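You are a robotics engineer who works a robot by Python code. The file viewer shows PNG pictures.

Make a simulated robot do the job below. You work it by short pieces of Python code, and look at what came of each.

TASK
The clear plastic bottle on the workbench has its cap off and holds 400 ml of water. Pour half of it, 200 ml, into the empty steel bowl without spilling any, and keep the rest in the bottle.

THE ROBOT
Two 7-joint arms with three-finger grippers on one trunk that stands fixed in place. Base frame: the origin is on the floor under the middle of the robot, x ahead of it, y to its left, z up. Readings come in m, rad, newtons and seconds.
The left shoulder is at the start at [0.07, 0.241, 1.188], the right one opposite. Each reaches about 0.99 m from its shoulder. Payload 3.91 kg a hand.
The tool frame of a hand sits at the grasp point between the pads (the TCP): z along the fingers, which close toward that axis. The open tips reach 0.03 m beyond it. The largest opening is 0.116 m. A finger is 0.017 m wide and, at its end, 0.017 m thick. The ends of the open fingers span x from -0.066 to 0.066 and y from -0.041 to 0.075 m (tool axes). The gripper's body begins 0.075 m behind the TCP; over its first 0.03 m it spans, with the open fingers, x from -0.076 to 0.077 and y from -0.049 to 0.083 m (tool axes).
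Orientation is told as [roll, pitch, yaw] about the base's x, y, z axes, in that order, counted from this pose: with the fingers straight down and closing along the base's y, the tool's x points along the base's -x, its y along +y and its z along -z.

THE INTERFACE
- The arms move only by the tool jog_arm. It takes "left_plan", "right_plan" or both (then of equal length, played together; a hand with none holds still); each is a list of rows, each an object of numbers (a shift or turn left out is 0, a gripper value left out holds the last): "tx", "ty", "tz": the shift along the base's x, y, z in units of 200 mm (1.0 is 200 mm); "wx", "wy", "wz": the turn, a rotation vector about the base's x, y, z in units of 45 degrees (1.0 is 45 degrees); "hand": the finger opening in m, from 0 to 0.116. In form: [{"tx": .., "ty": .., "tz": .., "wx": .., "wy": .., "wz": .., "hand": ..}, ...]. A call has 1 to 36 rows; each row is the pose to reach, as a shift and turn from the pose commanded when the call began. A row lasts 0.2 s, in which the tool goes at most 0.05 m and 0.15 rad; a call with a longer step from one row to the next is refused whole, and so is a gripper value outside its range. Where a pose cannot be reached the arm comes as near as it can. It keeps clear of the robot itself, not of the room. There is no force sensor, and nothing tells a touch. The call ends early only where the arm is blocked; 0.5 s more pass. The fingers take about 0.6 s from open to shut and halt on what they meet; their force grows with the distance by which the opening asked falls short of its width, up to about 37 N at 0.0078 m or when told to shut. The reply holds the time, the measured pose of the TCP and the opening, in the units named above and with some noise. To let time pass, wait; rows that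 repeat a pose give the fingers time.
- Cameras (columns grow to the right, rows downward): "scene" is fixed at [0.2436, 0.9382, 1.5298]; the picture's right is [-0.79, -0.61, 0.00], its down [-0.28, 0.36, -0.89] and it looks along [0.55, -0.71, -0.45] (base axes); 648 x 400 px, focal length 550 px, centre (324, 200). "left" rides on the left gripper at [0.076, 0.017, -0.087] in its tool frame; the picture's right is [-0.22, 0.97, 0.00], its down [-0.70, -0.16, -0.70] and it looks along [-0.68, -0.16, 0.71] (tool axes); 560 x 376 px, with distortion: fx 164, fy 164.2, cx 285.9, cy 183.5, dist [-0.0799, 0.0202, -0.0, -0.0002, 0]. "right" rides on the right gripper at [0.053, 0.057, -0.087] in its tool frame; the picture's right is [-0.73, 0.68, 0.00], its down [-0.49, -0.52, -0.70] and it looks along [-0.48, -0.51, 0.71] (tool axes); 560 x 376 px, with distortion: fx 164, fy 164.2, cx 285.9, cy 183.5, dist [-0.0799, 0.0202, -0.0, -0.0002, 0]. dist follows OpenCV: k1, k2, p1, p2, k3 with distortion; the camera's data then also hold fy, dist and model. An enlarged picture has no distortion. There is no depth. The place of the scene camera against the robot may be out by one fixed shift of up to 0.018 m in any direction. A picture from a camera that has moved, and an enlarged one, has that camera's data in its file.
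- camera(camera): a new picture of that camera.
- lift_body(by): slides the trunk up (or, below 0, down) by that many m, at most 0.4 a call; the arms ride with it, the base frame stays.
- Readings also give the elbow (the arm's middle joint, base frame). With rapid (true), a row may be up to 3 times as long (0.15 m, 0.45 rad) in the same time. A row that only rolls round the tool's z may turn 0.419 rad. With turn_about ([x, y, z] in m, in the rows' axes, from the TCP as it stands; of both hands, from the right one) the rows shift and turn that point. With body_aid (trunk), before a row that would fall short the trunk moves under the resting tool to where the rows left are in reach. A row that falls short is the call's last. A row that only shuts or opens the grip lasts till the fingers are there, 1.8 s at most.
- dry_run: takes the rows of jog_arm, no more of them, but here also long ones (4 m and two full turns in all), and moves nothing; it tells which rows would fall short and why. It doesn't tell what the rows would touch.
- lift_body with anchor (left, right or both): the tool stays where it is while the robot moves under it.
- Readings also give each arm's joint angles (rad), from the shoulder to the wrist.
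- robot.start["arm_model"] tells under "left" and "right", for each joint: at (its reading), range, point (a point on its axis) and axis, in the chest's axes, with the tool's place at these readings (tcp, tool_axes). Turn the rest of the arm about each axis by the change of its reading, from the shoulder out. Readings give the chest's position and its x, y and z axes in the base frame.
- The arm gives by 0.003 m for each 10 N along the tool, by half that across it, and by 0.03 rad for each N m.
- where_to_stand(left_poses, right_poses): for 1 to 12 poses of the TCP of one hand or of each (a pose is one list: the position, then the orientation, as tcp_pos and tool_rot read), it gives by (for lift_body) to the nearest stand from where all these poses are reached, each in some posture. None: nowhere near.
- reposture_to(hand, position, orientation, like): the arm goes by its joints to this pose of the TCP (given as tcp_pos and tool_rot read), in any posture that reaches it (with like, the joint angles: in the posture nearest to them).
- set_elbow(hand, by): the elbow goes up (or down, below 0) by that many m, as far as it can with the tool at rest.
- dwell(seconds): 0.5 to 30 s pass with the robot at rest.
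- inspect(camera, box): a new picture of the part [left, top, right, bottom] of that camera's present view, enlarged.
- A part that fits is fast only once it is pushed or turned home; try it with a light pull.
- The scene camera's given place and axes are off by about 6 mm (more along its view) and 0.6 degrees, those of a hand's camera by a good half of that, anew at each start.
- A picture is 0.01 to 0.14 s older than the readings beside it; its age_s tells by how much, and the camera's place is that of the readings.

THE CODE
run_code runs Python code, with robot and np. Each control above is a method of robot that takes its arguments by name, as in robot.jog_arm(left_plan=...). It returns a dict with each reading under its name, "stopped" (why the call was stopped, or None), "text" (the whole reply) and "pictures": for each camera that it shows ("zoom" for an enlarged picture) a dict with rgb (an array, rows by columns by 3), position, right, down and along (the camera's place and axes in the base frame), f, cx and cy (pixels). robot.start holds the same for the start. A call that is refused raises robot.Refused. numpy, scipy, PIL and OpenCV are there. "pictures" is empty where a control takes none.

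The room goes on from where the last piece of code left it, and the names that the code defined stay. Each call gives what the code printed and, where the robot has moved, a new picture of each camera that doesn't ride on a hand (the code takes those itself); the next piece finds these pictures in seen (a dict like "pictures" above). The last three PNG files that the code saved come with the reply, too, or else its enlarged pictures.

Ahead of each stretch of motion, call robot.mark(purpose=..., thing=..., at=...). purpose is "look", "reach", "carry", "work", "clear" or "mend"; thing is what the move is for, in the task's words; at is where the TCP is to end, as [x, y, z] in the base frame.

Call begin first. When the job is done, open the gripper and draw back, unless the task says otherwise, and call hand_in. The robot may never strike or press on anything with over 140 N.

Request:
begin()

```text
The code runs in /workdir/runs/start0.
clock: 0.0
left_tcp_pos: [0.3985, 0.518, 1.1854]
left_tool_rot: [0.0, 0.0, -0.002]
left_opening: 0.116
left_joint angles: [2.794, -0.208, -0.976, 1.948, 0.84, -1.414, -0.698]
left_elbow: [0.2131, 0.1919, 1.5284]
right_tcp_pos: [0.4318, 0.0502, 1.2521]
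right_tool_rot: [-0.001, 0.002, -0.001]
right_opening: 0.116
right_joint angles: [2.412, 0.312, 1.396, 1.723, 1.754, 1.913, -2.421]
right_elbow: [0.315, -0.3255, 1.4535]
trunk travel left (down, up): [-0.725, 0.115]
chest position: [0.0049, 0.0012, 1.187]
chest axes: [[1.0, -0.0002, -0.0032], [0.0002, 1.0, -0.0009], [0.0032, 0.0009, 1.0]]
at 0 s; pictures: scene
```

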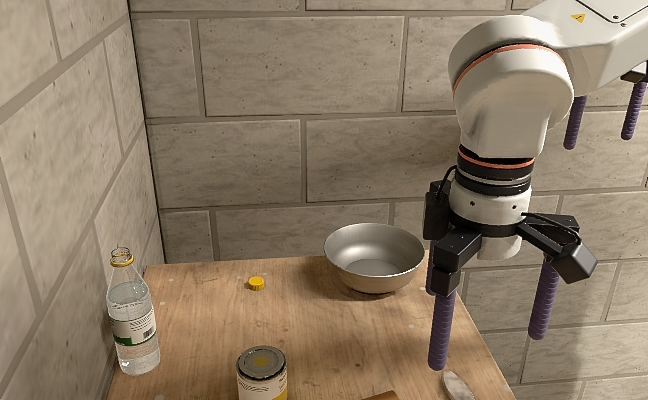

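```python
import numpy as np, cv2
from PIL import Image
print(robot.start.keys())
print(robot.start['arm_model'])
P={}
for c in ['scene','left','right']:
    r=robot.camera(camera=c)
    p=r['pictures'][c]; P[c]=p
    print(c,{k:v for k,v in p.items() if k!='rgb'})
    im=Image.fromarray(p['rgb']); im=im.resize((im.width*2,im.height*2),Image.LANCZOS); im.save(f'{c}0.png')
```

```text
dict_keys(['stopped', 'text', 'clock', 'left_tcp_pos', 'left_tool_rot', 'left_opening', 'left_joint angles', 'left_elbow', 'right_tcp_pos', 'right_tool_rot', 'right_opening', 'right_joint angles', 'right_elbow', 'trunk travel left (down, up)', 'chest position', 'chest axes', 'pictures', 'arm_model'])
{'left': {'at': [2.79462, -0.20839, -0.97546, 1.94866, 0.83915, -1.41284, -0.69848], 'range': [[-1.15192, 2.96706], [-0.40143, 2.56563], [-2.56563, 2.56563], [0.03491, 2.51327], [-2.86234, 2.86234], [-2.86234, 2.86234], [-3.00197, 3.00197]], 'point': [[0.0662, 0.164, 0.0007], [0.0662, 0.2399, 0.0008], [0.1028, 0.2168, 0.1031], [0.2073, 0.1894, 0.3408], [0.277, 0.2963, 0.3228], [0.3891, 0.5162, 0.2261], [0.3894, 0.5163, 0.1711]], 'axis': [[0.0, -1.0, -0.0009], [-0.9415, -0.0003, 0.337], [-0.3297, 0.2078, -0.9209], [-0.7404, 0.5483, 0.3888], [-0.4228, -0.8295, 0.3648], [0.5536, -0.664, 0.5026], [-0.0056, -0.001, 1.0]], 'slides': [False, False, False, False, False, False, False], 'tcp': [0.3904, 0.5165, 0.0011], 'tool_axes': [[-1.0, 0.0007, -0.0056], [0.0007, 1.0, 0.001], [0.0056, 0.001, -1.0]]}, 'right': {'at': [2.41257, 0.31311, 1.39644, 1.72281, 1.75353, 1.91271, -2.42042], 'range': [[-1.15192, 2.96706], [-0.40143, 2.56563], [-2.56563, 2.56563], [0.03491, 2.51327], [-2.86234, 2.86234], [-2.86234, 2.86234], [-3.00197, 3.00197]], 'point': [[0.0662, -0.1662, 0.0004], [0.0662, -0.2421, 0.0004], [0.1363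, -0.2763, 0.0793], [0.3107, -0.3258, 0.2673], [0.3616, -0.2098, 0.2912], [0.423, 0.0481, 0.2921], [0.4232, 0.0482, 0.2371]], 'axis': [[0.0, -1.0, -0.0009], [0.7479, 0.0006, -0.6638], [0.6315, -0.3087, 0.7113], [-0.7011, 0.1644, 0.6939], [0.2317, 0.9728, 0.0037], [-0.5687, 0.6515, -0.5022], [0.005, 0.0013, -1.0]], 'slides': [False, False, False, False, False, False, False], 'tcp': [0.4241, 0.0484, 0.0671], 'tool_axes': [[-1.0, 0.0008, -0.005], [0.0008, 1.0, 0.0013], [0.005, 0.0013, -1.0]]}}
scene {'position': array([0.2436, 0.9382, 1.5298]), 'right': array([-0.7912, -0.6116,  0.    ]), 'down': array([-0.2768,  0.3581, -0.8917]), 'along': array([ 0.5454, -0.7055, -0.4526]), 'f': 549.5, 'cx': 324.0, 'cy': 200.0, 'age_s': 0.12}
left {'position': array([0.322 , 0.5368, 1.2709]), 'right': array([ 2.242e-01,  9.745e-01, -7.000e-04]), 'down': array([ 0.6958, -0.1596,  0.7003]), 'along': array([ 0.6824, -0.1575, -0.7138]), 'f': 164.0, 'cx': 285.9, 'cy': 183.5, 'fy': 164.2, 'dist': array([-0.0799,  0.0202, -0.    , -0.0002,  0.    ]), 'model': 'radial', 'age_s': 0.022}
right {'position': array([0.3795, 0.108 , 1.3386]), 'right': array([ 0.7323,  0.681 , -0.0031]), 'down': array([ 0.4887, -0.5223,  0.6989]), 'along': array([ 0.4743, -0.5133, -0.7152]), 'f': 164.0, 'cx': 285.9, 'cy': 183.5, 'fy': 164.2, 'dist': array([-0.0799,  0.0202, -0.    , -0.0002,  0.    ]), 'model': 'radial', 'age_s': 0.045}
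at 0 s; pictures: scene0.png, left0.png, right0.png
```

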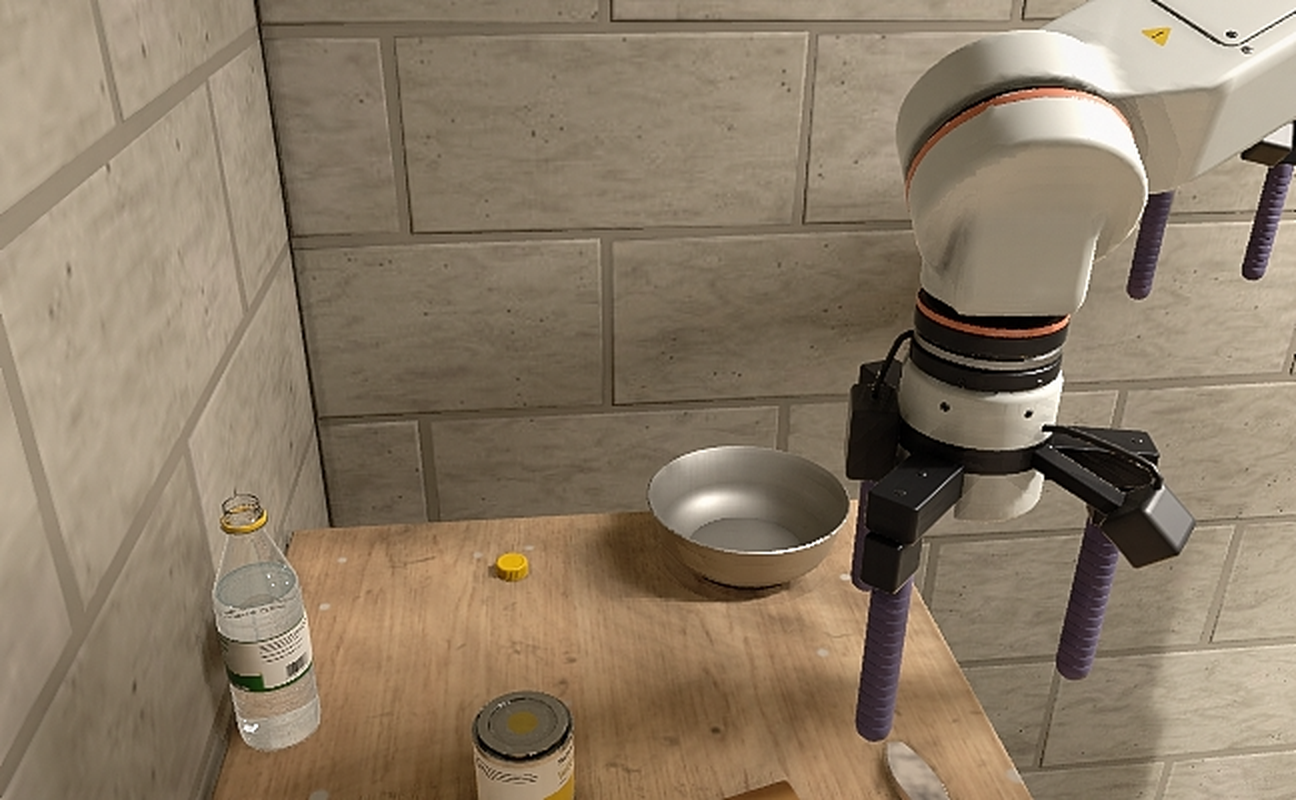

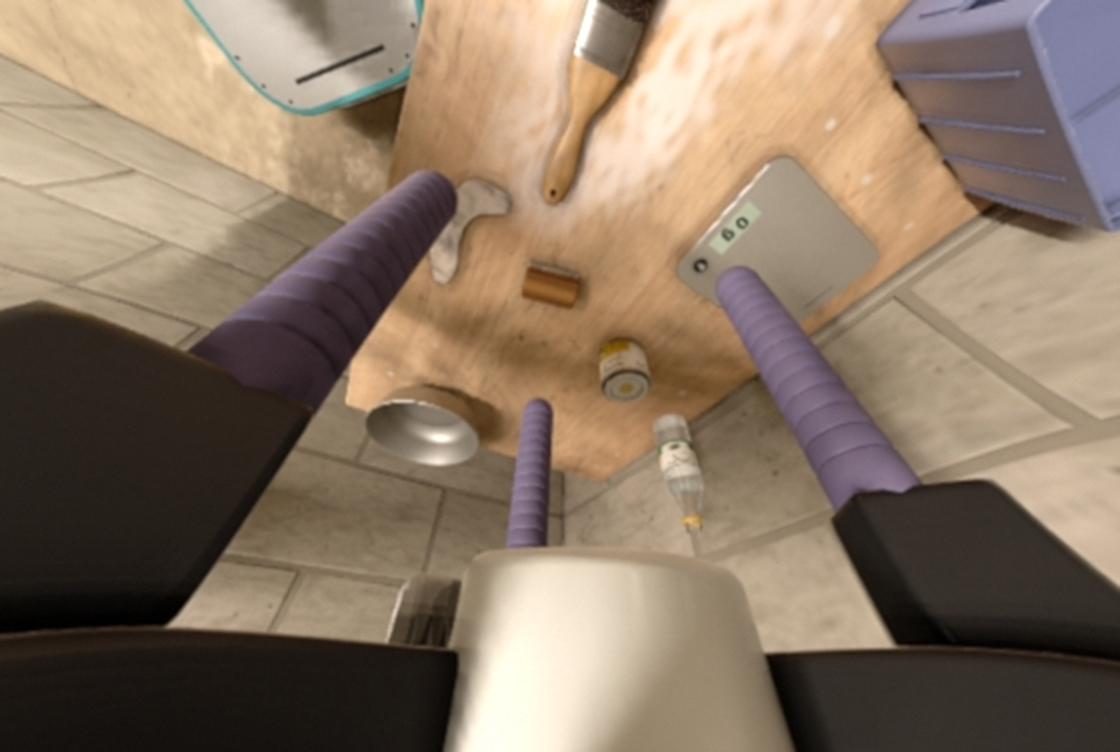

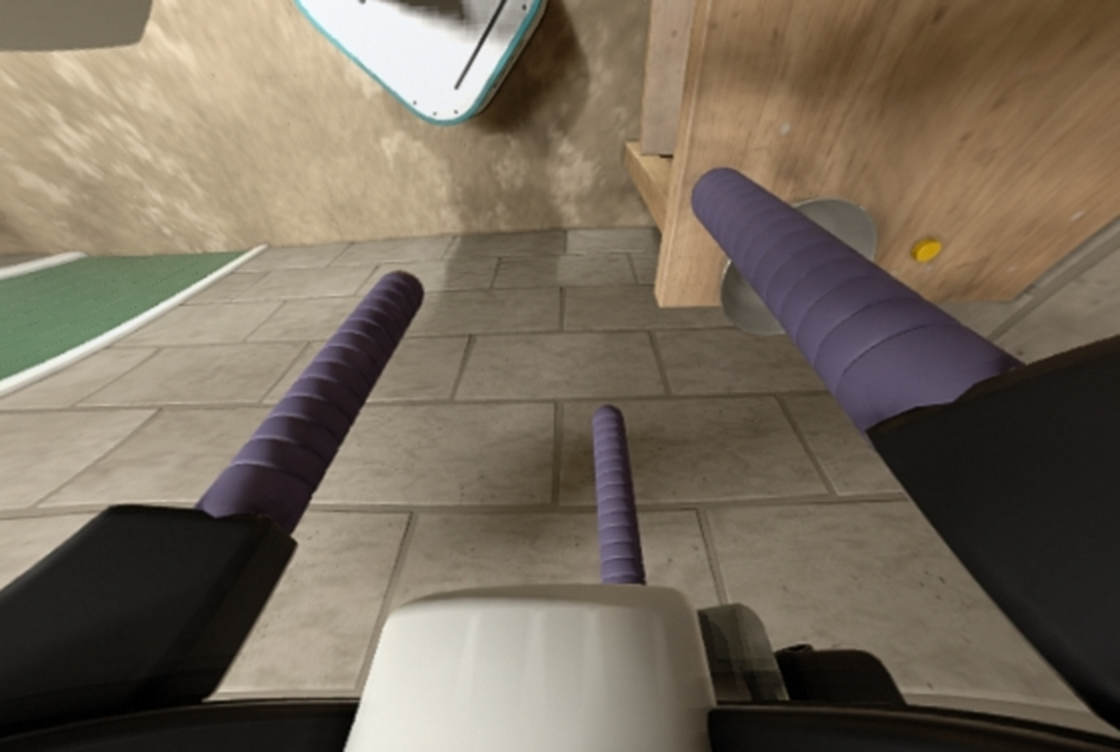

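```python
Z={}
def zoom(name,cam,box,show=True):
    r=robot.inspect(camera=cam,box=box); p=r['pictures']['zoom']; Z[name]=p
    if show: Image.fromarray(p['rgb']).save(name+'.png')
    print(name,p['rgb'].shape,{k:v for k,v in p.items() if k!='rgb'})
    return p
zoom('s_bottle','scene',[60,235,220,385])
zoom('s_bowl','scene',[310,205,440,305])
zoom('l_scale','left',[320,60,450,180])
```

```text
s_bottle (400, 648, 3) {'position': array([0.2436, 0.9382, 1.5298]), 'right': array([-0.7912, -0.6116,  0.    ]), 'down': array([-0.2768,  0.3581, -0.8917]), 'along': array([ 0.5454, -0.7055, -0.4526]), 'f': 1465.3, 'cx': 814.7, 'cy': -93.3, 'age_s': 0.12}
s_bowl (400, 648, 3) {'position': array([0.2436, 0.9382, 1.5298]), 'right': array([-0.7912, -0.6116,  0.    ]), 'down': array([-0.2768,  0.3581, -0.8917]), 'along': array([ 0.5454, -0.7055, -0.4526]), 'f': 2198.0, 'cx': 120.0, 'cy': -20.0, 'age_s': 0.12}
l_scale (375, 560, 3) {'position': array([0.322 , 0.5368, 1.2709]), 'right': array([ 2.242e-01,  9.745e-01, -7.000e-04]), 'down': array([ 0.6958, -0.1596,  0.7003]), 'along': array([ 0.6824, -0.1575, -0.7138]), 'f': 472.2, 'cx': -26.0, 'cy': 385.5, 'age_s': 0.022}
at 0 s; pictures: s_bottle.png, s_bowl.png, l_scale.png
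```

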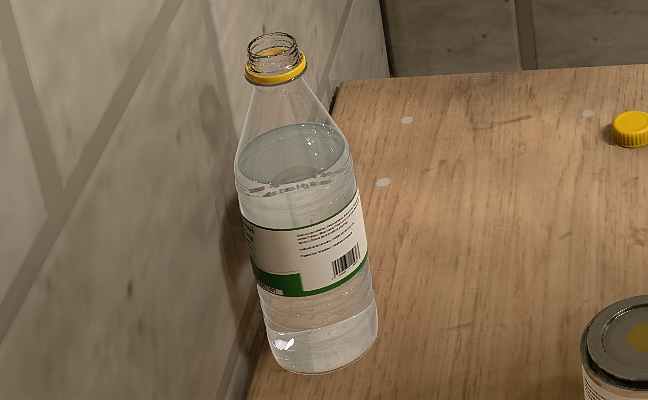

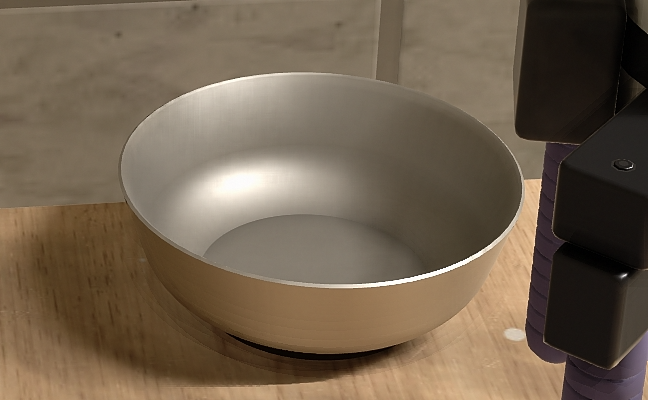

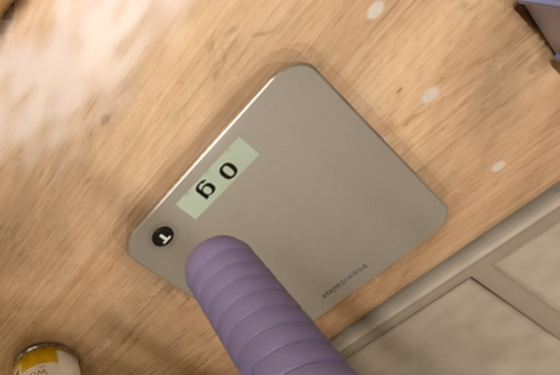

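```python
zoom('l_bottle','left',[295,200,385,275])
zoom('l_bowl','left',[165,180,255,240])
zoom('r_bowl','right',[345,85,485,180])
```

```text
l_bottle (375, 560, 3) {'position': array([0.322 , 0.5368, 1.2709]), 'right': array([ 2.242e-01,  9.745e-01, -7.000e-04]), 'down': array([ 0.6958, -0.1596,  0.7003]), 'along': array([ 0.6824, -0.1575, -0.7138]), 'f': 774.3, 'cx': 12.5, 'cy': -78.1, 'age_s': 0.022}
l_bowl (375, 560, 3) {'position': array([0.322 , 0.5368, 1.2709]), 'right': array([ 2.242e-01,  9.745e-01, -7.000e-04]), 'down': array([ 0.6958, -0.1596,  0.7003]), 'along': array([ 0.6824, -0.1575, -0.7138]), 'f': 958.2, 'cx': 740.7, 'cy': 25.3, 'age_s': 0.022}
r_bowl (375, 560, 3) {'position': array([0.3795, 0.108 , 1.3386]), 'right': array([ 0.7323,  0.681 , -0.0031]), 'down': array([ 0.4887, -0.5223,  0.6989]), 'along': array([ 0.4743, -0.5133, -0.7152]), 'f': 586.6, 'cx': -213.6, 'cy': 384.9, 'age_s': 0.045}
at 0 s; pictures: l_bottle.png, l_bowl.png, r_bowl.png
```

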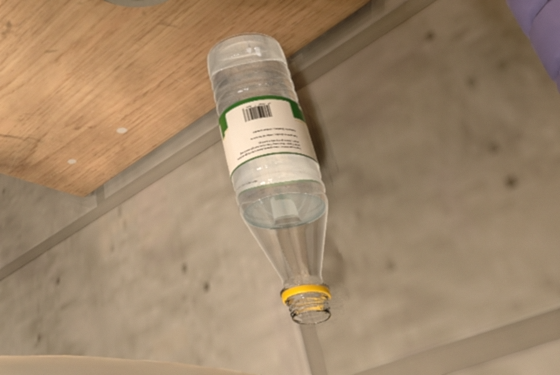

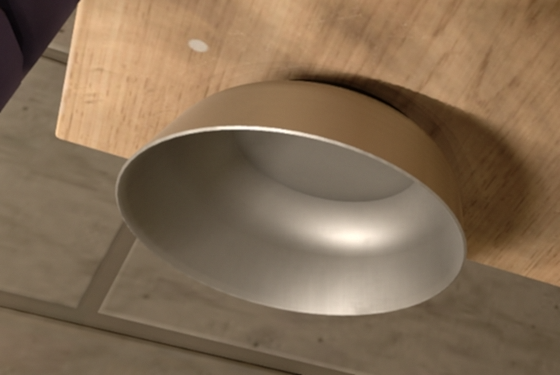

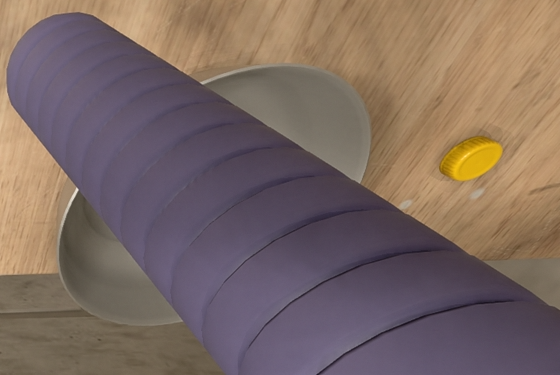

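```python
def ray(p,u,v):
    if 'dist' in p and p.get('dist') is not None:
        K=np.array([[p['f'],0,p['cx']],[0,p['fy'],p['cy']],[0,0,1.]])
        x,y=cv2.undistortPointsIter(np.array([[[u,v]]],float),K,np.array(p['dist'],float),None,None,(3,100,1e-9)).ravel()
    else:
        x,y=(u-p['cx'])/p['f'],(v-p['cy'])/p['f']
    d=p['along']+x*p['right']+y*p['down']
    return np.array(p['position'],float),d/np.linalg.norm(d)
def tri(*obs):
    A=np.zeros((3,3));b=np.zeros(3);R=[ray(*o) for o in obs]
    for o,d in R:
        M=np.eye(3)-np.outer(d,d);A+=M;b+=M@o
    X=np.linalg.solve(A,b)
    return X.round(4),[round(float(np.linalg.norm(np.cross(X-o,d))),4) for o,d in R]
def onz(p,u,v,z):
    o,d=ray(p,u,v); return o+d*(z-o[2])/d[2]
def proj(p,X):
    X=np.atleast_2d(X)-p['position']
    x=X@p['right']/(X@p['along']);y=X@p['down']/(X@p['along'])
    if 'dist' in p:
        r2=x*x+y*y;k=p['dist'];s=1+k[0]*r2+k[1]*r2*r2
        return np.c_[p['cx']+p['f']*x*s,p['cy']+p['fy']*y*s]
    return np.c_[p['cx']+p['f']*x,p['cy']+p['f']*y]
print('mouth',tri((Z['s_bottle'],272,45),(Z['l_bottle'],311,316)))
print('ring',tri((Z['s_bottle'],276,67),(Z['l_bottle'],305,296)))
print('water',tri((Z['s_bottle'],293,153),(Z['l_bottle'],285,210)))
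print('cap',tri((Z['s_bottle'],632,123),(Z['r_bowl'],476,161)))
print('spot1',tri((Z['s_bottle'],587,114),(Z['r_bowl'],477,194)))
print('spotA',tri((Z['s_bottle'],407,120),(Z['l_bottle'],72,161)))
print('spotB',tri((Z['s_bottle'],383,182),(Z['l_bottle'],122,131)))
print('corner',tri((Z['s_bottle'],342,81),(Z['l_bottle'],84,197),(P['right'],503,150)))
print('spotC',tri((Z['s_bowl'],514,334),(Z['l_bowl'],198,45),(P['right'],392.5,64.5)))
print('can',tri((P['scene'],261,361),(P['left'],313,192.5)))
print('corner2',tri((Z['l_bowl'],56,137),(P['right'],329,153)))
```

```text
mouth (array([0.8679, 0.5986, 1.1066]), [0.0101, 0.0101])
ring (array([0.8679, 0.5985, 1.0938]), [0.0092, 0.0092])
water (array([0.8649, 0.5995, 1.0393]), [0.0097, 0.0097])
cap (array([0.8871, 0.3226, 0.9048]), [0.0013, 0.0013])
spot1 (array([0.9339, 0.3236, 0.8939]), [0.0007, 0.0007])
spotA (array([0.9999, 0.4357, 0.9118]), [0.0094, 0.0094])
spotB (array([0.9568, 0.4895, 0.9108]), [0.0086, 0.0086])
corner (array([1.1189, 0.4172, 0.8856]), [0.0122, 0.0161, 0.0066])
spotC (array([0.5743, 0.2198, 0.96  ]), [0.0107, 0.001, 0.0116])
can (array([0.6657, 0.5323, 0.9747]), [0.0079, 0.0079])
corner2 (array([ 0.7063, -0.0234,  0.8642]), [0.0031, 0.0031])
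at 0 s; pictures: none, as the robot has not moved
```

```python
def mosaic(cam,box,scale=6,n=1):
    """undistorted pinhole mosaic (scene camera only): returns picture dict"""
    l,t,r,b=box
    W,H=int((r-l)*scale),int((b-t)*scale)
    base=P[cam]
    out=dict(base); out.pop('dist',None); f=base['f']*scale
    out['f']=f; out['cx']=(base['cx']-l)*scale; out['cy']=(base['cy']-t)*scale
    acc=np.zeros((H,W,3));wt=np.zeros((H,W))
    tw,th=648/scale,400/scale
    xs=np.linspace(l,max(l,r-tw),int(np.ceil((r-l-tw)/(tw*0.9)))+1 if r-l>tw else 1)
    ys=np.linspace(t,max(t,b-th),int(np.ceil((b-t-th)/(th*0.9)))+1 if b-t>th else 1)
    uu,vv=np.meshgrid(np.arange(W),np.arange(H))
    for x in xs:
      for y in ys:
        for k in range(n):
          p=robot.inspect(camera=cam,box=[float(x),float(y),float(min(648,x+tw)),float(min(400,y+th))])['pictures']['zoom']
          mx=((uu+.5-out['cx'])/f*p['f']+p['cx']-.5).astype('f4');my=((vv+.5-out['cy'])/f*p['f']+p['cy']-.5).astype('f4')
          m=(mx>=0)&(mx<=p['rgb'].shape[1]-1)&(my>=0)&(my<=p['rgb'].shape[0]-1)
          acc+=cv2.remap(p['rgb'],mx,my,cv2.INTER_CUBIC)*m[...,None];wt+=m
    out['rgb']=(acc/np.maximum(wt,1)[...,None]).clip(0,255).astype('u1')
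    return out
Z['sb']=mosaic('scene',[80,238,188,382]); Image.fromarray(Z['sb']['rgb']).save('sb.png')
Z['sf']=mosaic('scene',[410,250,590,385]); Image.fromarray(Z['sf']['rgb']).save('sf.png')
Z['sr']=mosaic('scene',[540,60,648,160]); Image.fromarray(Z['sr']['rgb']).save('sr.png')
for k in ['sb','sf','sr']: print(k,Z[k]['rgb'].shape,Z[k]['f'],Z[k]['cx'],Z[k]['cy'])
```

```text
sb (864, 648, 3) 3297.0 1464.0 -228.0
sf (810, 1080, 3) 3297.0 -516.0 -300.0
sr (600, 648, 3) 3297.0 -1296.0 840.0
at 0 s; pictures: sb.png, sf.png, sr.png
```

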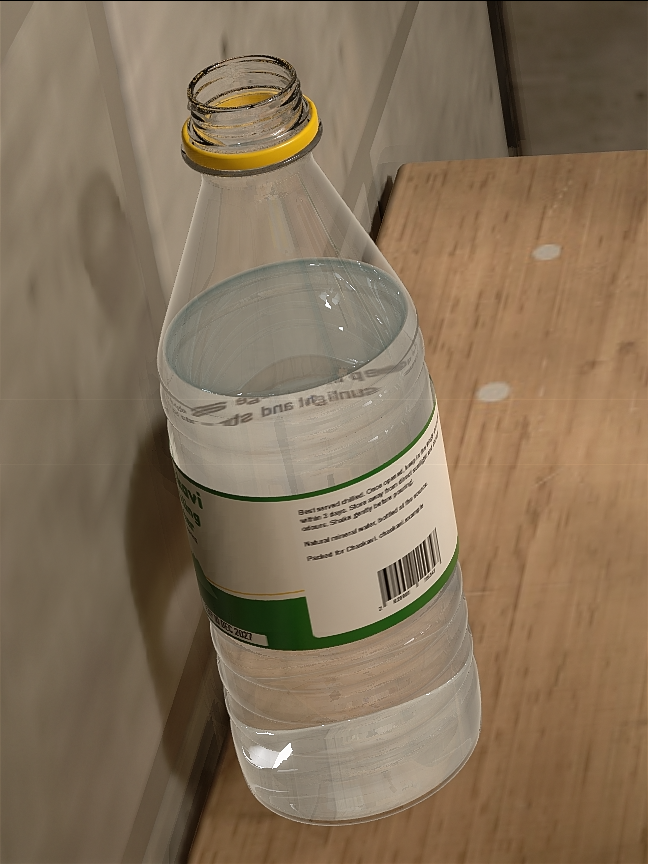

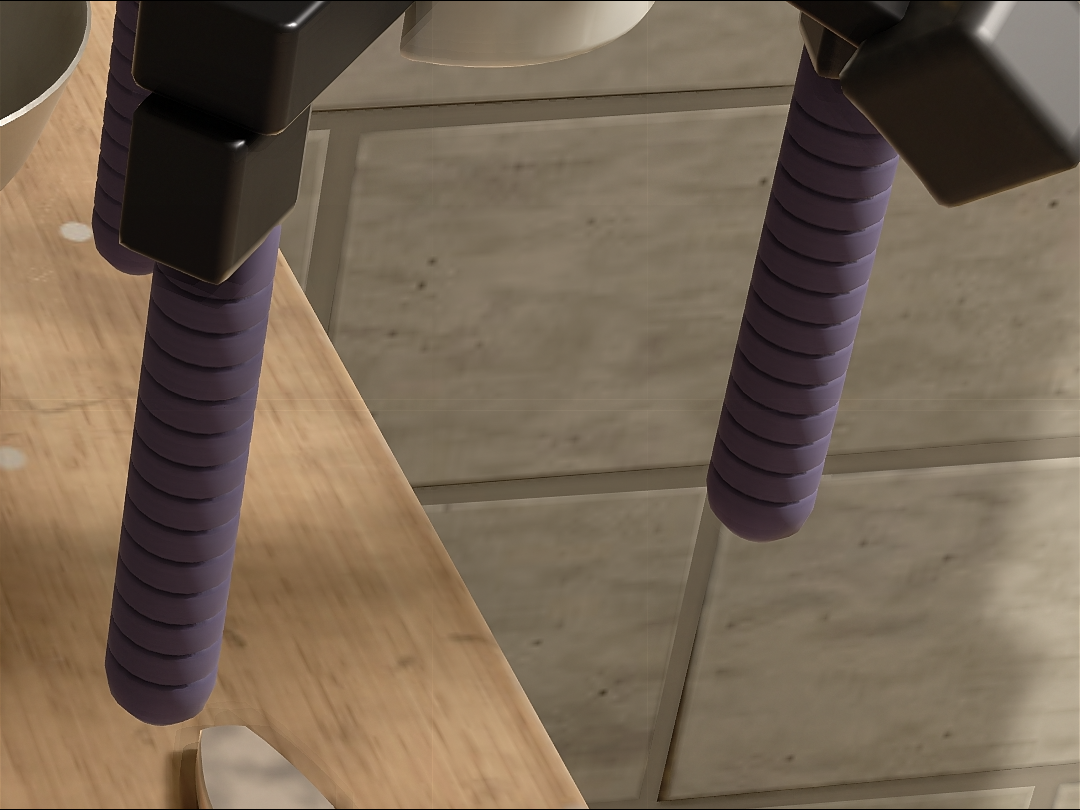

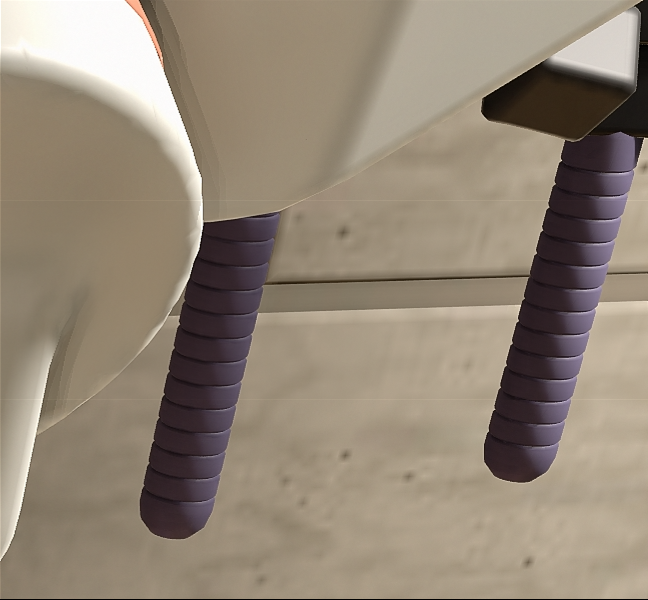

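```python
zoom('l_mid','left',[190,70,340,210])
zoom('r_far','right',[440,80,560,175])
Z['st']=mosaic('scene',[130,245,530,400],scale=3); Image.fromarray(Z['st']['rgb']).save('st.png')
```

```text
l_mid (375, 560, 3) {'position': array([0.322 , 0.5368, 1.2709]), 'right': array([ 2.242e-01,  9.745e-01, -7.000e-04]), 'down': array([ 0.6958, -0.1596,  0.7003]), 'along': array([ 0.6824, -0.1575, -0.7138]), 'f': 417.9, 'cx': 337.2, 'cy': 305.9, 'age_s': 0.022}
r_far (375, 560, 3) {'position': array([0.3795, 0.108 , 1.3386]), 'right': array([ 0.7323,  0.681 , -0.0031]), 'down': array([ 0.4887, -0.5223,  0.6989]), 'along': array([ 0.4743, -0.5133, -0.7152]), 'f': 599.8, 'cx': -549.4, 'cy': 408.3, 'age_s': 0.045}
at 0 s; pictures: l_mid.png, r_far.png, st.png
```

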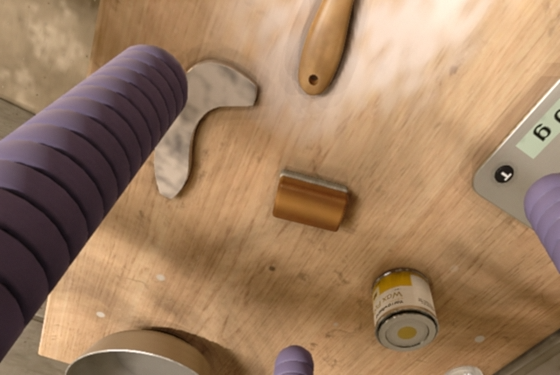

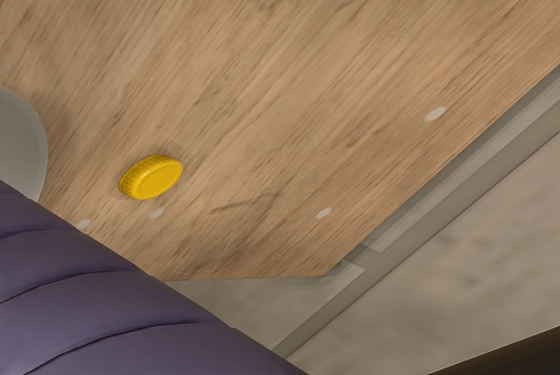

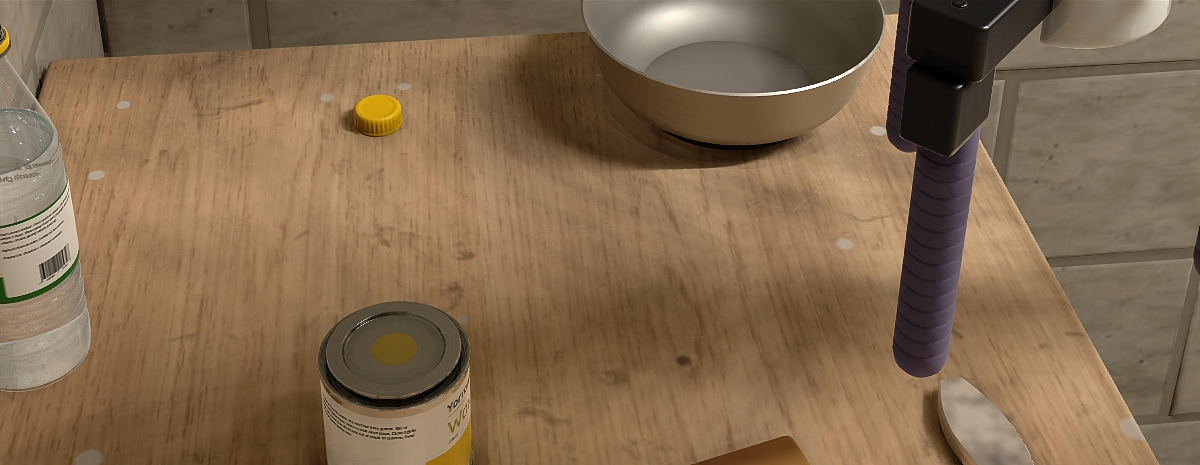

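```python
from scipy.spatial.transform import Rotation as Rot
from scipy.optimize import least_squares
R0=np.diag([-1.,1,-1])
def toolR(rpy): return Rot.from_euler('xyz',rpy).as_matrix()@R0
def toRPY(R): return Rot.from_matrix(R@R0.T).as_euler('xyz')
S=robot.start
rd=[robot.camera(camera='scene') for _ in range(1)]
print(rd[0].keys())
TL=np.array(S['left_tcp_pos']);RL=toolR(S['left_tool_rot']);TR=np.array(S['right_tcp_pos']);RR=toolR(S['right_tool_rot'])
def tip(T,R,ang,r=0.0665,z=0.0215): return T+R@np.array([r*np.cos(np.radians(ang)),r*np.sin(np.radians(ang)),z])
for nm,T,R,p in [('L',TL,RL,Z['sf']),('R',TR,RR,Z['sr'])]:
    for a in (90,210,330): print(nm,a,proj(p,tip(T,R,a)))
for a in (90,210,330): print('Lcam',a,proj(P['left'],tip(TL,RL,a))*2,'Rcam',proj(P['right'],tip(TR,RR,a))*2)
zoom('r_near','right',[330,20,470,114])
zoom('l_tips','left',[195,70,395,220])
zoom('r_tips','right',[170,70,400,225])
```

```text
dict_keys(['stopped', 'text', 'taken', 'pictures'])
L 90 [[101.97468273 733.90599336]]
L 210 [[ 83.32010681 275.8686249 ]]
L 330 [[710.54510715 538.94152286]]
R 90 [[129.42833539 519.72565235]]
R 210 [[ 27.42407682 370.00463532]]
R 330 [[475.32628803 457.52993873]]
Lcam 90 [[740.12900334 289.72920272]] Rcam [[716.07900924 190.35961204]]
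Lcam 210 [[533.32408354 416.56272558]] Rcam [[606.51556383 414.83176899]]
Lcam 330 [[421.56899244 193.13101292]] Rcam [[399.07153837 286.66053642]]
r_near (375, 560, 3) {'position': array([0.3795, 0.108 , 1.3386]), 'right': array([ 0.7323,  0.681 , -0.0031]), 'down': array([ 0.4887, -0.5223,  0.6989]), 'along': array([ 0.4743, -0.5133, -0.7152]), 'f': 579.4, 'cx': -152.9, 'cy': 625.5, 'age_s': 0.045}
l_tips (375, 560, 3) {'position': array([0.322 , 0.5368, 1.2709]), 'right': array([ 2.242e-01,  9.745e-01, -7.000e-04]), 'down': array([ 0.6958, -0.1596,  0.7003]), 'along': array([ 0.6824, -0.1575, -0.7138]), 'f': 388.1, 'cx': 256.0, 'cy': 285.8, 'age_s': 0.022}
r_tips (375, 560, 3) {'position': array([0.3795, 0.108 , 1.3386]), 'right': array([ 0.7323,  0.681 , -0.0031]), 'down': array([ 0.4887, -0.5223,  0.6989]), 'along': array([ 0.4743, -0.5133, -0.7152]), 'f': 373.9, 'cx': 282.0, 'cy': 276.3, 'age_s': 0.045}
at 0 s; pictures: r_near.png, l_tips.png, r_tips.png
```

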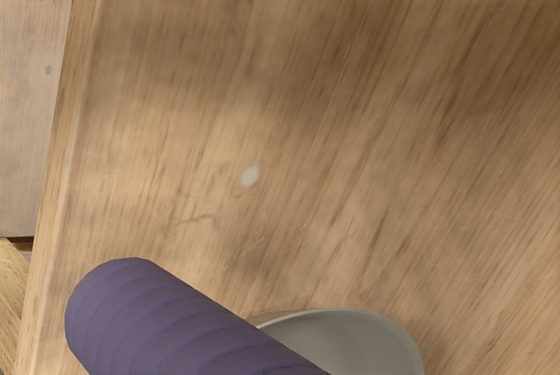

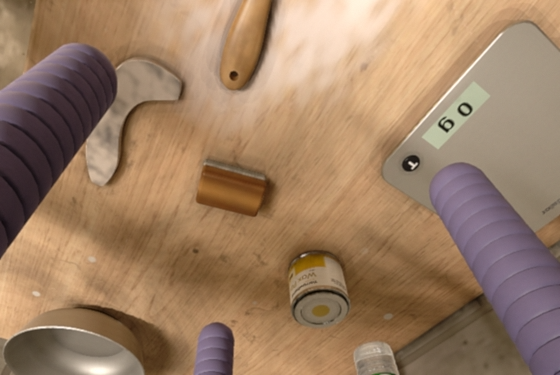

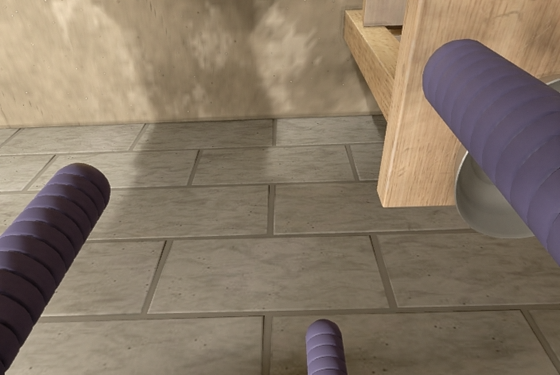

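```python
camof=lambda p: 's' if abs(p['position'][1]-0.9382)<1e-3 else ('l' if p['position'][1]>0.4 else 'r')
pts={ # name:(on table?, obs)
'A':(1,[(Z['sb'],546,252),(Z['l_bottle'],72,161),(Z['r_far'],323,213)]),
'B':(1,[(Z['sb'],494,392),(Z['l_bottle'],122,131),(Z['r_far'],435,114)]),
's1':(1,[(Z['st'],327,98),(Z['r_far'],157,213)]),
's2':(1,[(Z['st'],404,87),(Z['r_far'],84,223)]),
'C':(1,[(Z['sf'],76,232),(Z['l_bowl'],198,45)]),
'D':(1,[(Z['st'],844,244),(Z['l_mid'],161,278),(Z['r_near'],250,176)]),
'E':(1,[(Z['st'],683,360),(Z['l_mid'],272,268)]),
'F':(1,[(Z['st'],90,458),(Z['l_mid'],480,339)]),
'cor2':(1,[(Z['l_bowl'],56,138),(Z['r_tips'],382,207)]),
'can':(0,[(Z['st'],394,349),(Z['l_mid'],407,333)]),
'mouth':(0,[(Z['sb'],242,82),(Z['l_bottle'],311,316)]),
'cap':(0,[(Z['st'],378,108),(Z['r_far'],155,179)]),
}
known=[(tip(TL,RL,90),Z['sf'],160,672),(tip(TL,RL,330),Z['sf'],760,491),(tip(TL,RL,210),Z['sf'],137,231),
 (tip(TR,RR,90),Z['sr'],176,504),(tip(TR,RR,330),Z['sr'],520,447),
 (tip(TL,RL,90),Z['l_tips'],459,190),(tip(TL,RL,330),Z['l_tips'],83,76),(tip(TL,RL,210),Z['l_tips'],215,340),
 (tip(TR,RR,90),Z['r_tips'],458,72),(tip(TR,RR,330),Z['r_tips'],84,190),(tip(TR,RR,210),Z['r_tips'],323,336)]
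def corr(p,c):
    q=dict(p);R=Rot.from_rotvec(c[3:]).as_matrix()
    q['position']=p['position']+c[:3]
    for k in('right','down','along'): q[k]=R@p[k]
    return q
names=list(pts)
def unpack(x): return {'s':x[0:6],'l':x[6:12],'r':x[12:18]},x[18],x[19:].reshape(-1,3)
def res(x):
    C,zt,X=unpack(x);r=[]
    r+=list(C['s'][:3]/0.012)+list(C['s'][3:]/0.008)
    for k in 'lr': r+=list(C[k][:3]/0.003)+list(C[k][3:]/0.005)
    for n,Xi in zip(names,X):
        if pts[n][0]: r.append((Xi[2]-zt)/0.0005)
        for p,u,v in pts[n][1]:
            r+=list((proj(corr(p,C[camof(p)]),Xi)[0]-[u,v])/(1.2+p['f']*0.0003))
    for Xi,p,u,v in known:
        d=np.linalg.norm(Xi-p['position'])
        r+=list((proj(corr(p,C[camof(p)]),Xi)[0]-[u,v])/(p['f']*0.0012/d))
    return np.array(r)
x0=np.r_[np.zeros(18),0.9,np.ravel([tri(*pts[n][1])[0] for n in names])]
sol=least_squares(res,x0);C,zt,X=unpack(sol.x)
print(C,zt,np.sqrt(np.mean(sol.fun**2)),np.abs(sol.fun).max())
cov=np.linalg.inv(sol.jac.T@sol.jac);sd=np.sqrt(np.diag(cov));print('sd zt',sd[18])
for n,Xi,s in zip(names,X,sd[19:].reshape(-1,3)):print(n,Xi.round(4),s.round(4))
```

```text
{'s': array([ 0.00044746,  0.01498927, -0.00384811, -0.00506108,  0.00674742,
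        0.01003709]), 'l': array([-0.00165714, -0.00031315,  0.00337679, -0.0004493 , -0.00066023,
       -0.01188491]), 'r': array([-1.49763269e-03, -1.21198413e-04, -1.46277703e-03,  2.78290085e-03,
        2.61614941e-05, -4.71107903e-04])} 0.8783343296601739 0.448674584021853 2.3769823519181426
sd zt 0.002539214537162823
A [1.0482 0.423  0.8783] [0.0048 0.0018 0.0026]
B [0.9995 0.481  0.8784] [0.0045 0.0018 0.0026]
s1 [0.9485 0.3313 0.8784] [0.004  0.0017 0.0026]
s2 [0.9166 0.2893 0.8784] [0.0038 0.0017 0.0026]
C [0.6384 0.1289 0.8783] [0.0021 0.0022 0.0026]
D [0.5984 0.2423 0.8783] [0.0018 0.0014 0.0025]
E [0.6174 0.3821 0.8783] [0.0021 0.0016 0.0026]
F [0.8118 0.6271 0.8784] [0.0034 0.002  0.0026]
cor2 [ 0.6935 -0.017   0.8782] [0.0026 0.0027 0.0026]
can [0.6886 0.5296 0.9526] [0.003  0.0018 0.003 ]
mouth [0.8985 0.5995 1.0914] [0.0039 0.0015 0.0018]
cap [0.9001 0.3298 0.8898] [0.0037 0.0016 0.0026]
at 0 s; pictures: none, as the robot has not moved
```

```python
ZT=zt
cc=lambda p: corr(p,C[camof(p)])
def fitcircle(obs,x0,fix=None):
    # obs: list (pic,[(u,v)...]); horizontal circle x,y,z,r
    def f(x):
        if fix: 
            x=x.copy()
            for i,v in fix.items(): x[i]=v
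        t=np.linspace(0,2*np.pi,3000);Q=np.c_[x[0]+x[3]*np.cos(t),x[1]+x[3]*np.sin(t),np.full_like(t,x[2])]
        r=[]
        for p,uv in obs:
            q=proj(p,Q); 
            for a in uv:
                d=np.linalg.norm(q-a,axis=1);i=min(max(d.argmin(),1),len(t)-2);tg=q[i+1]-q[i-1];tg/=np.linalg.norm(tg)
                e=a-q[i];r.append(tg[0]*e[1]-tg[1]*e[0])
        return np.array(r)
    s=least_squares(f,x0,diff_step=1e-5,x_scale=0.001);x=s.x
    if fix:
        for i,v in fix.items(): x[i]=v
    return x.round(4),np.sqrt(np.mean(s.fun**2)).round(2)
print('bowl rim',fitcircle([(cc(Z['s_bowl']),[(119,170),(305,72),(524,190),(335,288),(180,97),(450,105),(170,245),(470,258)]),
  (cc(Z['l_bowl']),[(116,195),(230,126),(466,250),(350,316),(380,160),(190,278)]),
  (cc(Z['r_bowl']),[(280,64),(370,125),(58,250),(140,325)])],[0.72,0.16,0.945,0.09]))
# top view
def ortho(p,z,res=0.0015,xr=(0.1,1.25),yr=(-0.15,1.3)):
    xs=np.arange(xr[1],xr[0],-res);ys=np.arange(yr[1],yr[0],-res)
    YY,XX=np.meshgrid(ys,xs);Q=np.c_[XX.ravel(),YY.ravel(),np.full(XX.size,z)]
    uv=proj(p,Q)-.5;ok=((Q-p['position'])@p['along']>0.05)
    rr=np.linalg.norm(np.c_[(Q-p['position'])@p['right'],(Q-p['position'])@p['down']],axis=1)/np.abs((Q-p['position'])@p['along']);uv[~ok|(rr>2.3)]=-10
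    im=cv2.remap(p['rgb'],uv[:,0].reshape(XX.shape).astype('f4'),uv[:,1].reshape(XX.shape).astype('f4'),cv2.INTER_CUBIC)
    for x in np.arange(0.2,1.25,0.1):
        v=int((xr[1]-x)/res);cv2.line(im,(0,v),(im.shape[1],v),(0,255,0),1);cv2.putText(im,f'x{x:.1f}',(2,v-2),0,0.4,(255,0,0))
    for y in np.arange(-0.1,1.3,0.1):
        u=int((yr[1]-y)/res);cv2.line(im,(u,0),(u,im.shape[0]),(0,255,0),1);cv2.putText(im,f'y{y:.1f}',(u+2,12),0,0.4,(255,0,0))
    return im
Image.fromarray(ortho(cc(P['left']),ZT)).save('ol.png');Image.fromarray(ortho(cc(P['scene']),ZT)).save('os.png')
sb=cc(Z['sb'])
print('mouth',fitcircle([(sb,[(187,95),(297,70),(250,55),(235,110),(210,65),(280,96)])],[0.8985,0.5995,1.09,0.013],{2:1.0914}))
im=cv2.resize(Z['sb']['rgb'],None,fx=1.5,fy=1.5,interpolation=cv2.INTER_CUBIC);Image.fromarray(im).save('sb15.png')
```

```text
bowl rim (array([0.7381, 0.1595, 0.949 , 0.0997]), np.float64(1.02))
mouth (array([0.8989, 0.5991, 1.0914, 0.0129]), np.float64(0.25))
at 0 s; pictures: ol.png, os.png, sb15.png
```

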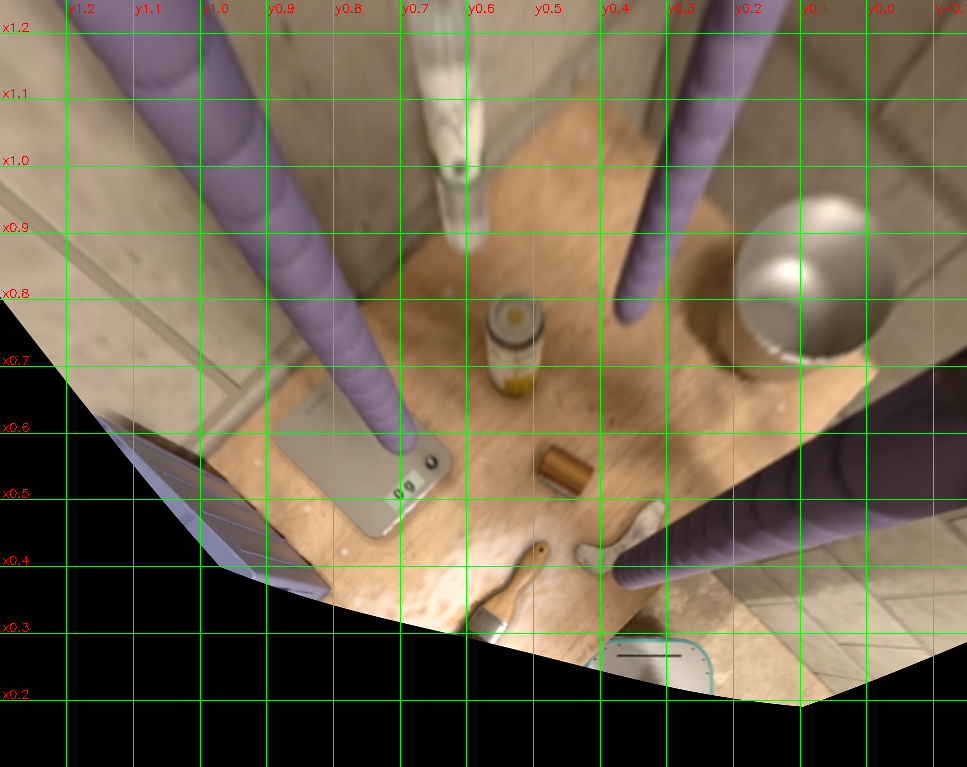

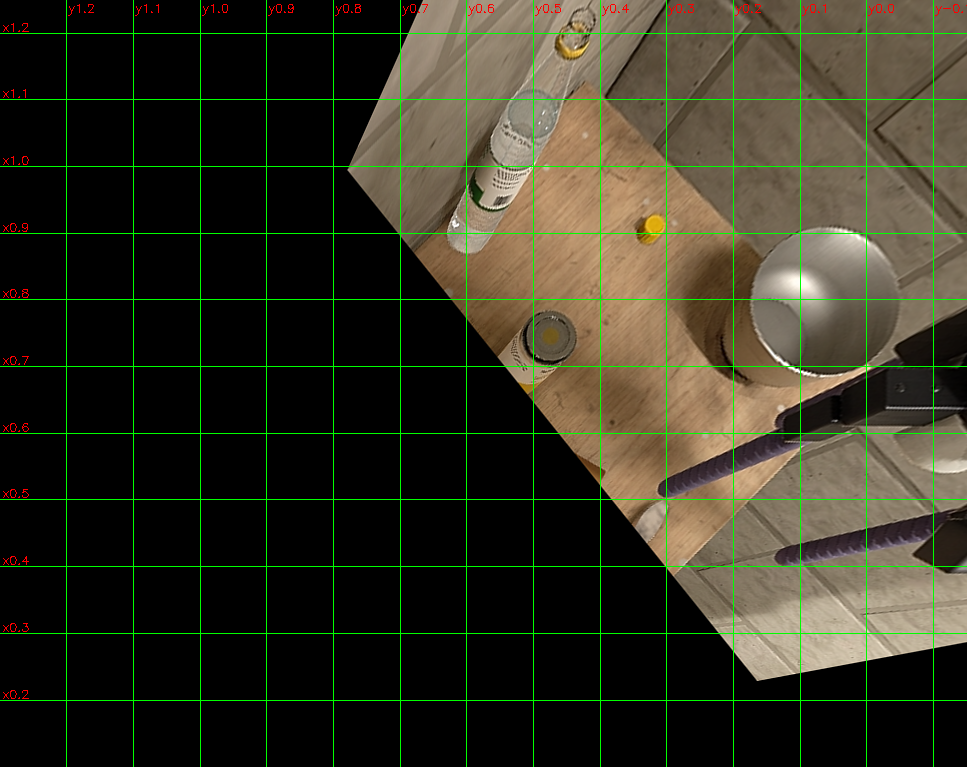

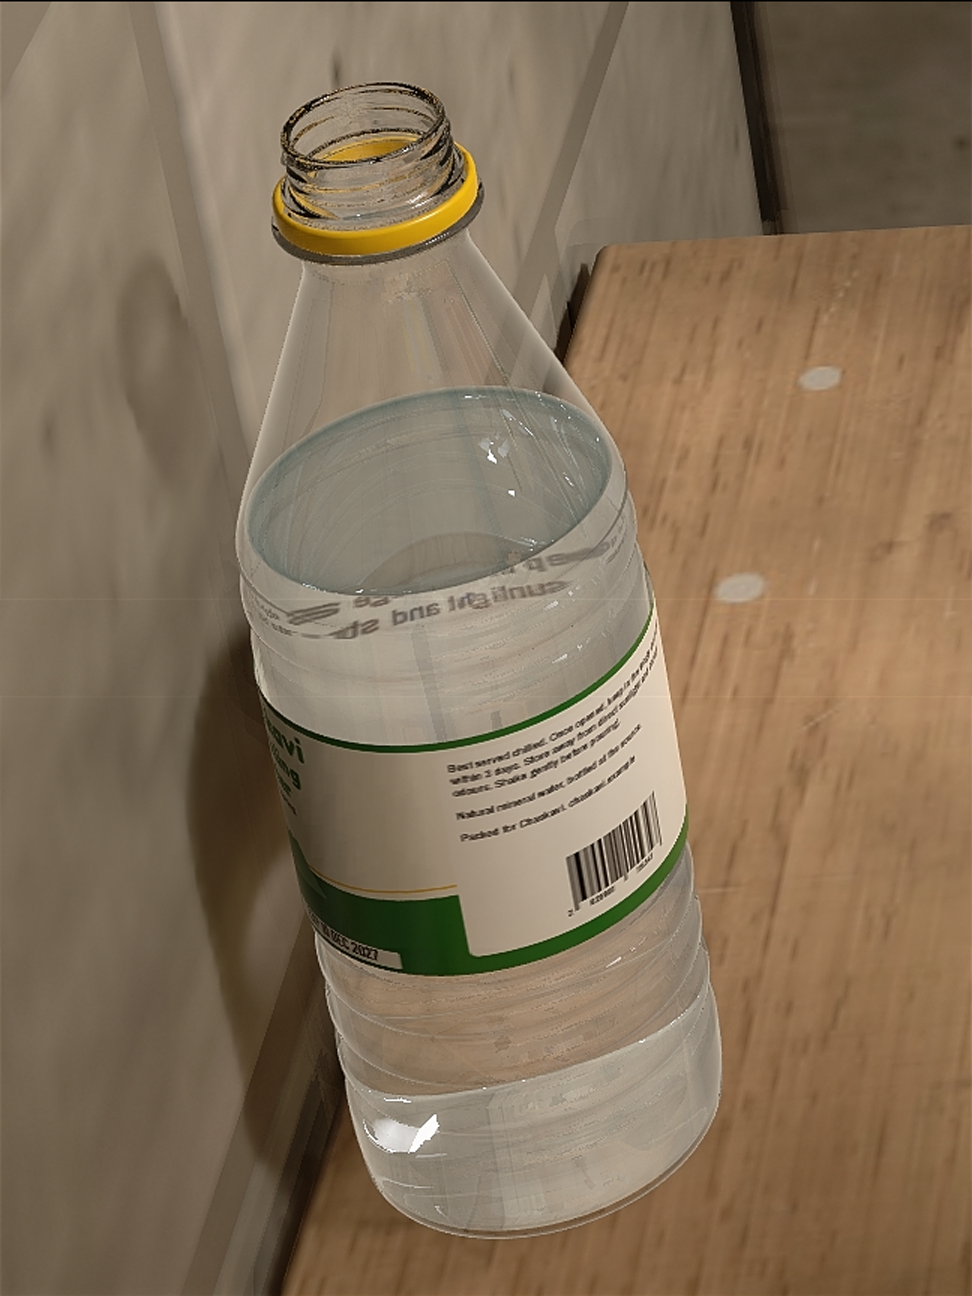

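```python
BX,BY=0.8989,0.5991
F={0:BX,1:BY}
k=lambda L:[(u/1.5,v/1.5) for u,v in L]
def fc(nm,L,z0,r0,fix=F):
    x,e=fitcircle([(sb,k(L))],[BX,BY,z0,r0],fix);print(nm,'h=%.4f r=%.4f'%(x[2]-ZT,x[3]),x,e);return x
W=[(247,540),(260,492),(340,420),(430,390),(490,386),(570,405),(612,460),(580,520),(500,572),(400,594),(330,594),(270,572)]
fc('water',W,1.02,0.03);fc('water free',W,1.02,0.03,{0:BX})
fc('label top',[(262,692),(300,727),(400,746),(500,727),(600,668),(650,610)],0.99,0.032)
fc('label bot',[(318,938),(370,968),(440,976),(540,957),(640,900),(686,843)],0.94,0.032)
fc('base',[(385,1205),(440,1232),(510,1239),(600,1218),(680,1170),(715,1120)],0.882,0.03)
fc('ring',[(273,235),(300,258),(350,265),(420,250),(470,218),(484,192)],1.07,0.016)
# silhouettes
def sil(p,u,v):
    o,d=ray(p,u,v);a=np.array([BX,BY,0]);ez=np.array([0,0,1.]);n=np.cross(d,ez);n/=np.linalg.norm(n)
    r=(o-a)@n; t=((a-o)[:2]@d[:2])/(d[:2]@d[:2]); return r,(o+t*d)[2]-ZT
for nm,L in [('left',[(303,268),(280,350),(257,440),(240,510),(237,550),(243,600),(251,640),(262,695),(290,820),(316,930),(326,990),(336,1050),(346,1100),(360,1160),(380,1200)]),
             ('right',[(470,235),(520,305),(570,378),(610,435),(630,485),(637,540),(648,575),(655,615),(672,730),(689,840),(701,910),(710,970),(719,1030),(722,1080),(716,1120)])]:
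    print(nm,[tuple(np.round(sil(sb,u/1.5,v/1.5),4).tolist()) for u,v in L])
```

```text
water h=0.1401 r=0.0295 [0.8989 0.5991 1.0184 0.0295] 1.55
water free h=0.1402 r=0.0294 [0.8989 0.5994 1.0185 0.0294] 1.41
label top h=0.1127 r=0.0330 [0.8989 0.5991 0.991  0.033 ] 2.38
label bot h=0.0636 r=0.0337 [0.8989 0.5991 0.9419 0.0337] 2.08
base h=0.0016 r=0.0320 [0.8989 0.5991 0.8799 0.032 ] 1.55
ring h=0.1968 r=0.0166 [0.8989 0.5991 1.0751 0.0166] 0.92
left [(-0.0132, 0.1884), (-0.0191, 0.1739), (-0.0253, 0.1578), (-0.0301, 0.1451), (-0.0318, 0.1375), (-0.0325, 0.1274), (-0.0325, 0.119), (-0.0326, 0.1074), (-0.0324, 0.0802), (-0.032, 0.0556), (-0.0324, 0.0422), (-0.0328, 0.0285), (-0.0329, 0.0169), (-0.0327, 0.0026), (-0.0308, -0.0078)]
right [(0.013, 0.1882), (0.0188, 0.1728), (0.0247, 0.1566), (0.0295, 0.1438), (0.0314, 0.1328), (0.0311, 0.1212), (0.0319, 0.1135), (0.032, 0.1049), (0.0317, 0.0796), (0.0315, 0.0548), (0.0315, 0.0386), (0.0314, 0.0246), (0.0312, 0.0104), (0.0303, -0.0014), (0.0281, -0.0105)]
at 0 s; pictures: none, as the robot has not moved
```

```python
st=cc(Z['st']);rf=cc(Z['r_far']);lb=cc(Z['l_bottle'])
e1=onz(st,45,70,ZT);e2=onz(sb,190,864,ZT);e3=onz(rf,332,272,ZT);e4=onz(rf,559,66,ZT);e5=onz(lb,368,2,ZT)
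print('back edge',e1,e2,e3,e4,e5)
d=(e2-e3)[:2];d/=np.linalg.norm(d);NW=np.array([d[1],-d[0]]);print('normal',NW,np.degrees(np.arctan2(NW[1],NW[0])),'bottle to edge',(e2[:2]-[BX,BY])@NW)
# wall: room corner line from scene and left
o,dd=ray(cc(P['scene']),150,130);o2,d2=ray(cc(P['left']),281.5,260)
t=np.linalg.solve(np.c_[dd[:2],-d2[:2]],(o2-o)[:2]);cw=(o+t[0]*dd)[:2];print('room corner',cw,'bottle to wall',(cw-[BX,BY])@NW)
print('can',fitcircle([(st,[(319,358),(395,301),(470,350),(395,407),(340,320),(450,390)])],[0.6886,0.5296,0.953,0.035],{2:0.953}))
def graspR(yaw,pitch,alpha):
    yaw,pitch,alpha=np.radians([yaw,pitch,alpha])
    z=np.array([np.cos(yaw)*np.cos(pitch),np.sin(yaw)*np.cos(pitch),-np.sin(pitch)])
    right=np.array([np.sin(yaw),-np.cos(yaw),0]);up=np.cross(right,z)
    x=np.cos(alpha)*up-np.sin(alpha)*right;y=np.cross(z,x)
    return np.c_[x,y,z]
def rows_from(poses,T0,Rs,hand=None):
    out=[]
    prev=np.zeros(3)
    for i,(T,R) in enumerate(poses):
        w=Rot.from_matrix(R@Rs.T).as_rotvec()
        n=np.linalg.norm(w)
        if n>1e-6:
            w2=w*(1-2*np.pi/n)
            if np.linalg.norm(w2-prev)<np.linalg.norm(w-prev): w=w2
        prev=w
        t=(T-T0)/0.2;w=w/(np.pi/4)
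        r=dict(tx=float(t[0]),ty=float(t[1]),tz=float(t[2]),wx=float(w[0]),wy=float(w[1]),wz=float(w[2]))
        if hand is not None: r['hand']=float(hand[i] if np.ndim(hand) else hand)
        out.append(r)
    return out
for al in (60,120,300,0):
    Rg=graspR(40,15,al);Tg=np.array([BX,BY,ZT+0.075]);Tp=Tg-0.10*Rg[:,2]+[0,0,0.02]
    Rc=graspR(5,15,al);Tc=np.array([0.73,0.32,1.03]);ax=np.array([np.cos(np.radians(5)),np.sin(np.radians(5)),0])
    poses=[(Tp,Rg),(Tg,Rg),(Tg+[-0.02,-0.02,0.06],Rg),(Tc,Rc)]+[(Tc,Rot.from_rotvec(ax*np.radians(a)).as_matrix()@Rc) for a in (45,90)]
    print(al,robot.dry_run(left_plan=rows_from(poses,TL,RL))['text'])
```

```text
back edge [1.12397374 0.43075409 0.87833433] [0.89735154 0.65429601 0.87833433] [1.1312042  0.42591698 0.87833433] [1.01434325 0.53738907 0.87833433] [0.85194164 0.69882525 0.87833433]
normal [0.69868441 0.71543   ] 45.67845050524787 bottle to edge 0.0384069978657484
room corner [1.26175889 0.28141042] bottle to wall 0.02623919446035282
can (array([0.6864, 0.5311, 0.953 , 0.0365]), np.float64(0.97))
60 left hand would fall short: row 1 (row 1: the arm would meet the robot's body; short by 0.188 m and 0.733 rad; another posture of the arm reaches the last pose; with body_aid the robot looks for a place from which the rows are in reach)
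120 left hand would fall short: row 6 (row 6: the arm would meet the other arm; short by 0.001 m and 0.873 rad; another posture of the arm reaches the last pose; with body_aid the robot looks for a place from which the rows are in reach)
300 left hand would fall short: row 1, 2, 3, 4, 5, 6 (row 1: joint 5 at its end (1 is at the shoulder); short by 0.115 m and 0.716 rad; another posture of the arm reaches the last pose; with body_aid the robot looks for a place from which the rows are in reach)
0 left hand would fall short: row 1 (row 1: the arm would meet the robot's body; short by 0.181 m and 0.995 rad; another posture of the arm reaches the last pose; with body_aid the robot looks for a place from which the rows are in reach)
at 0 s; pictures: scene
```

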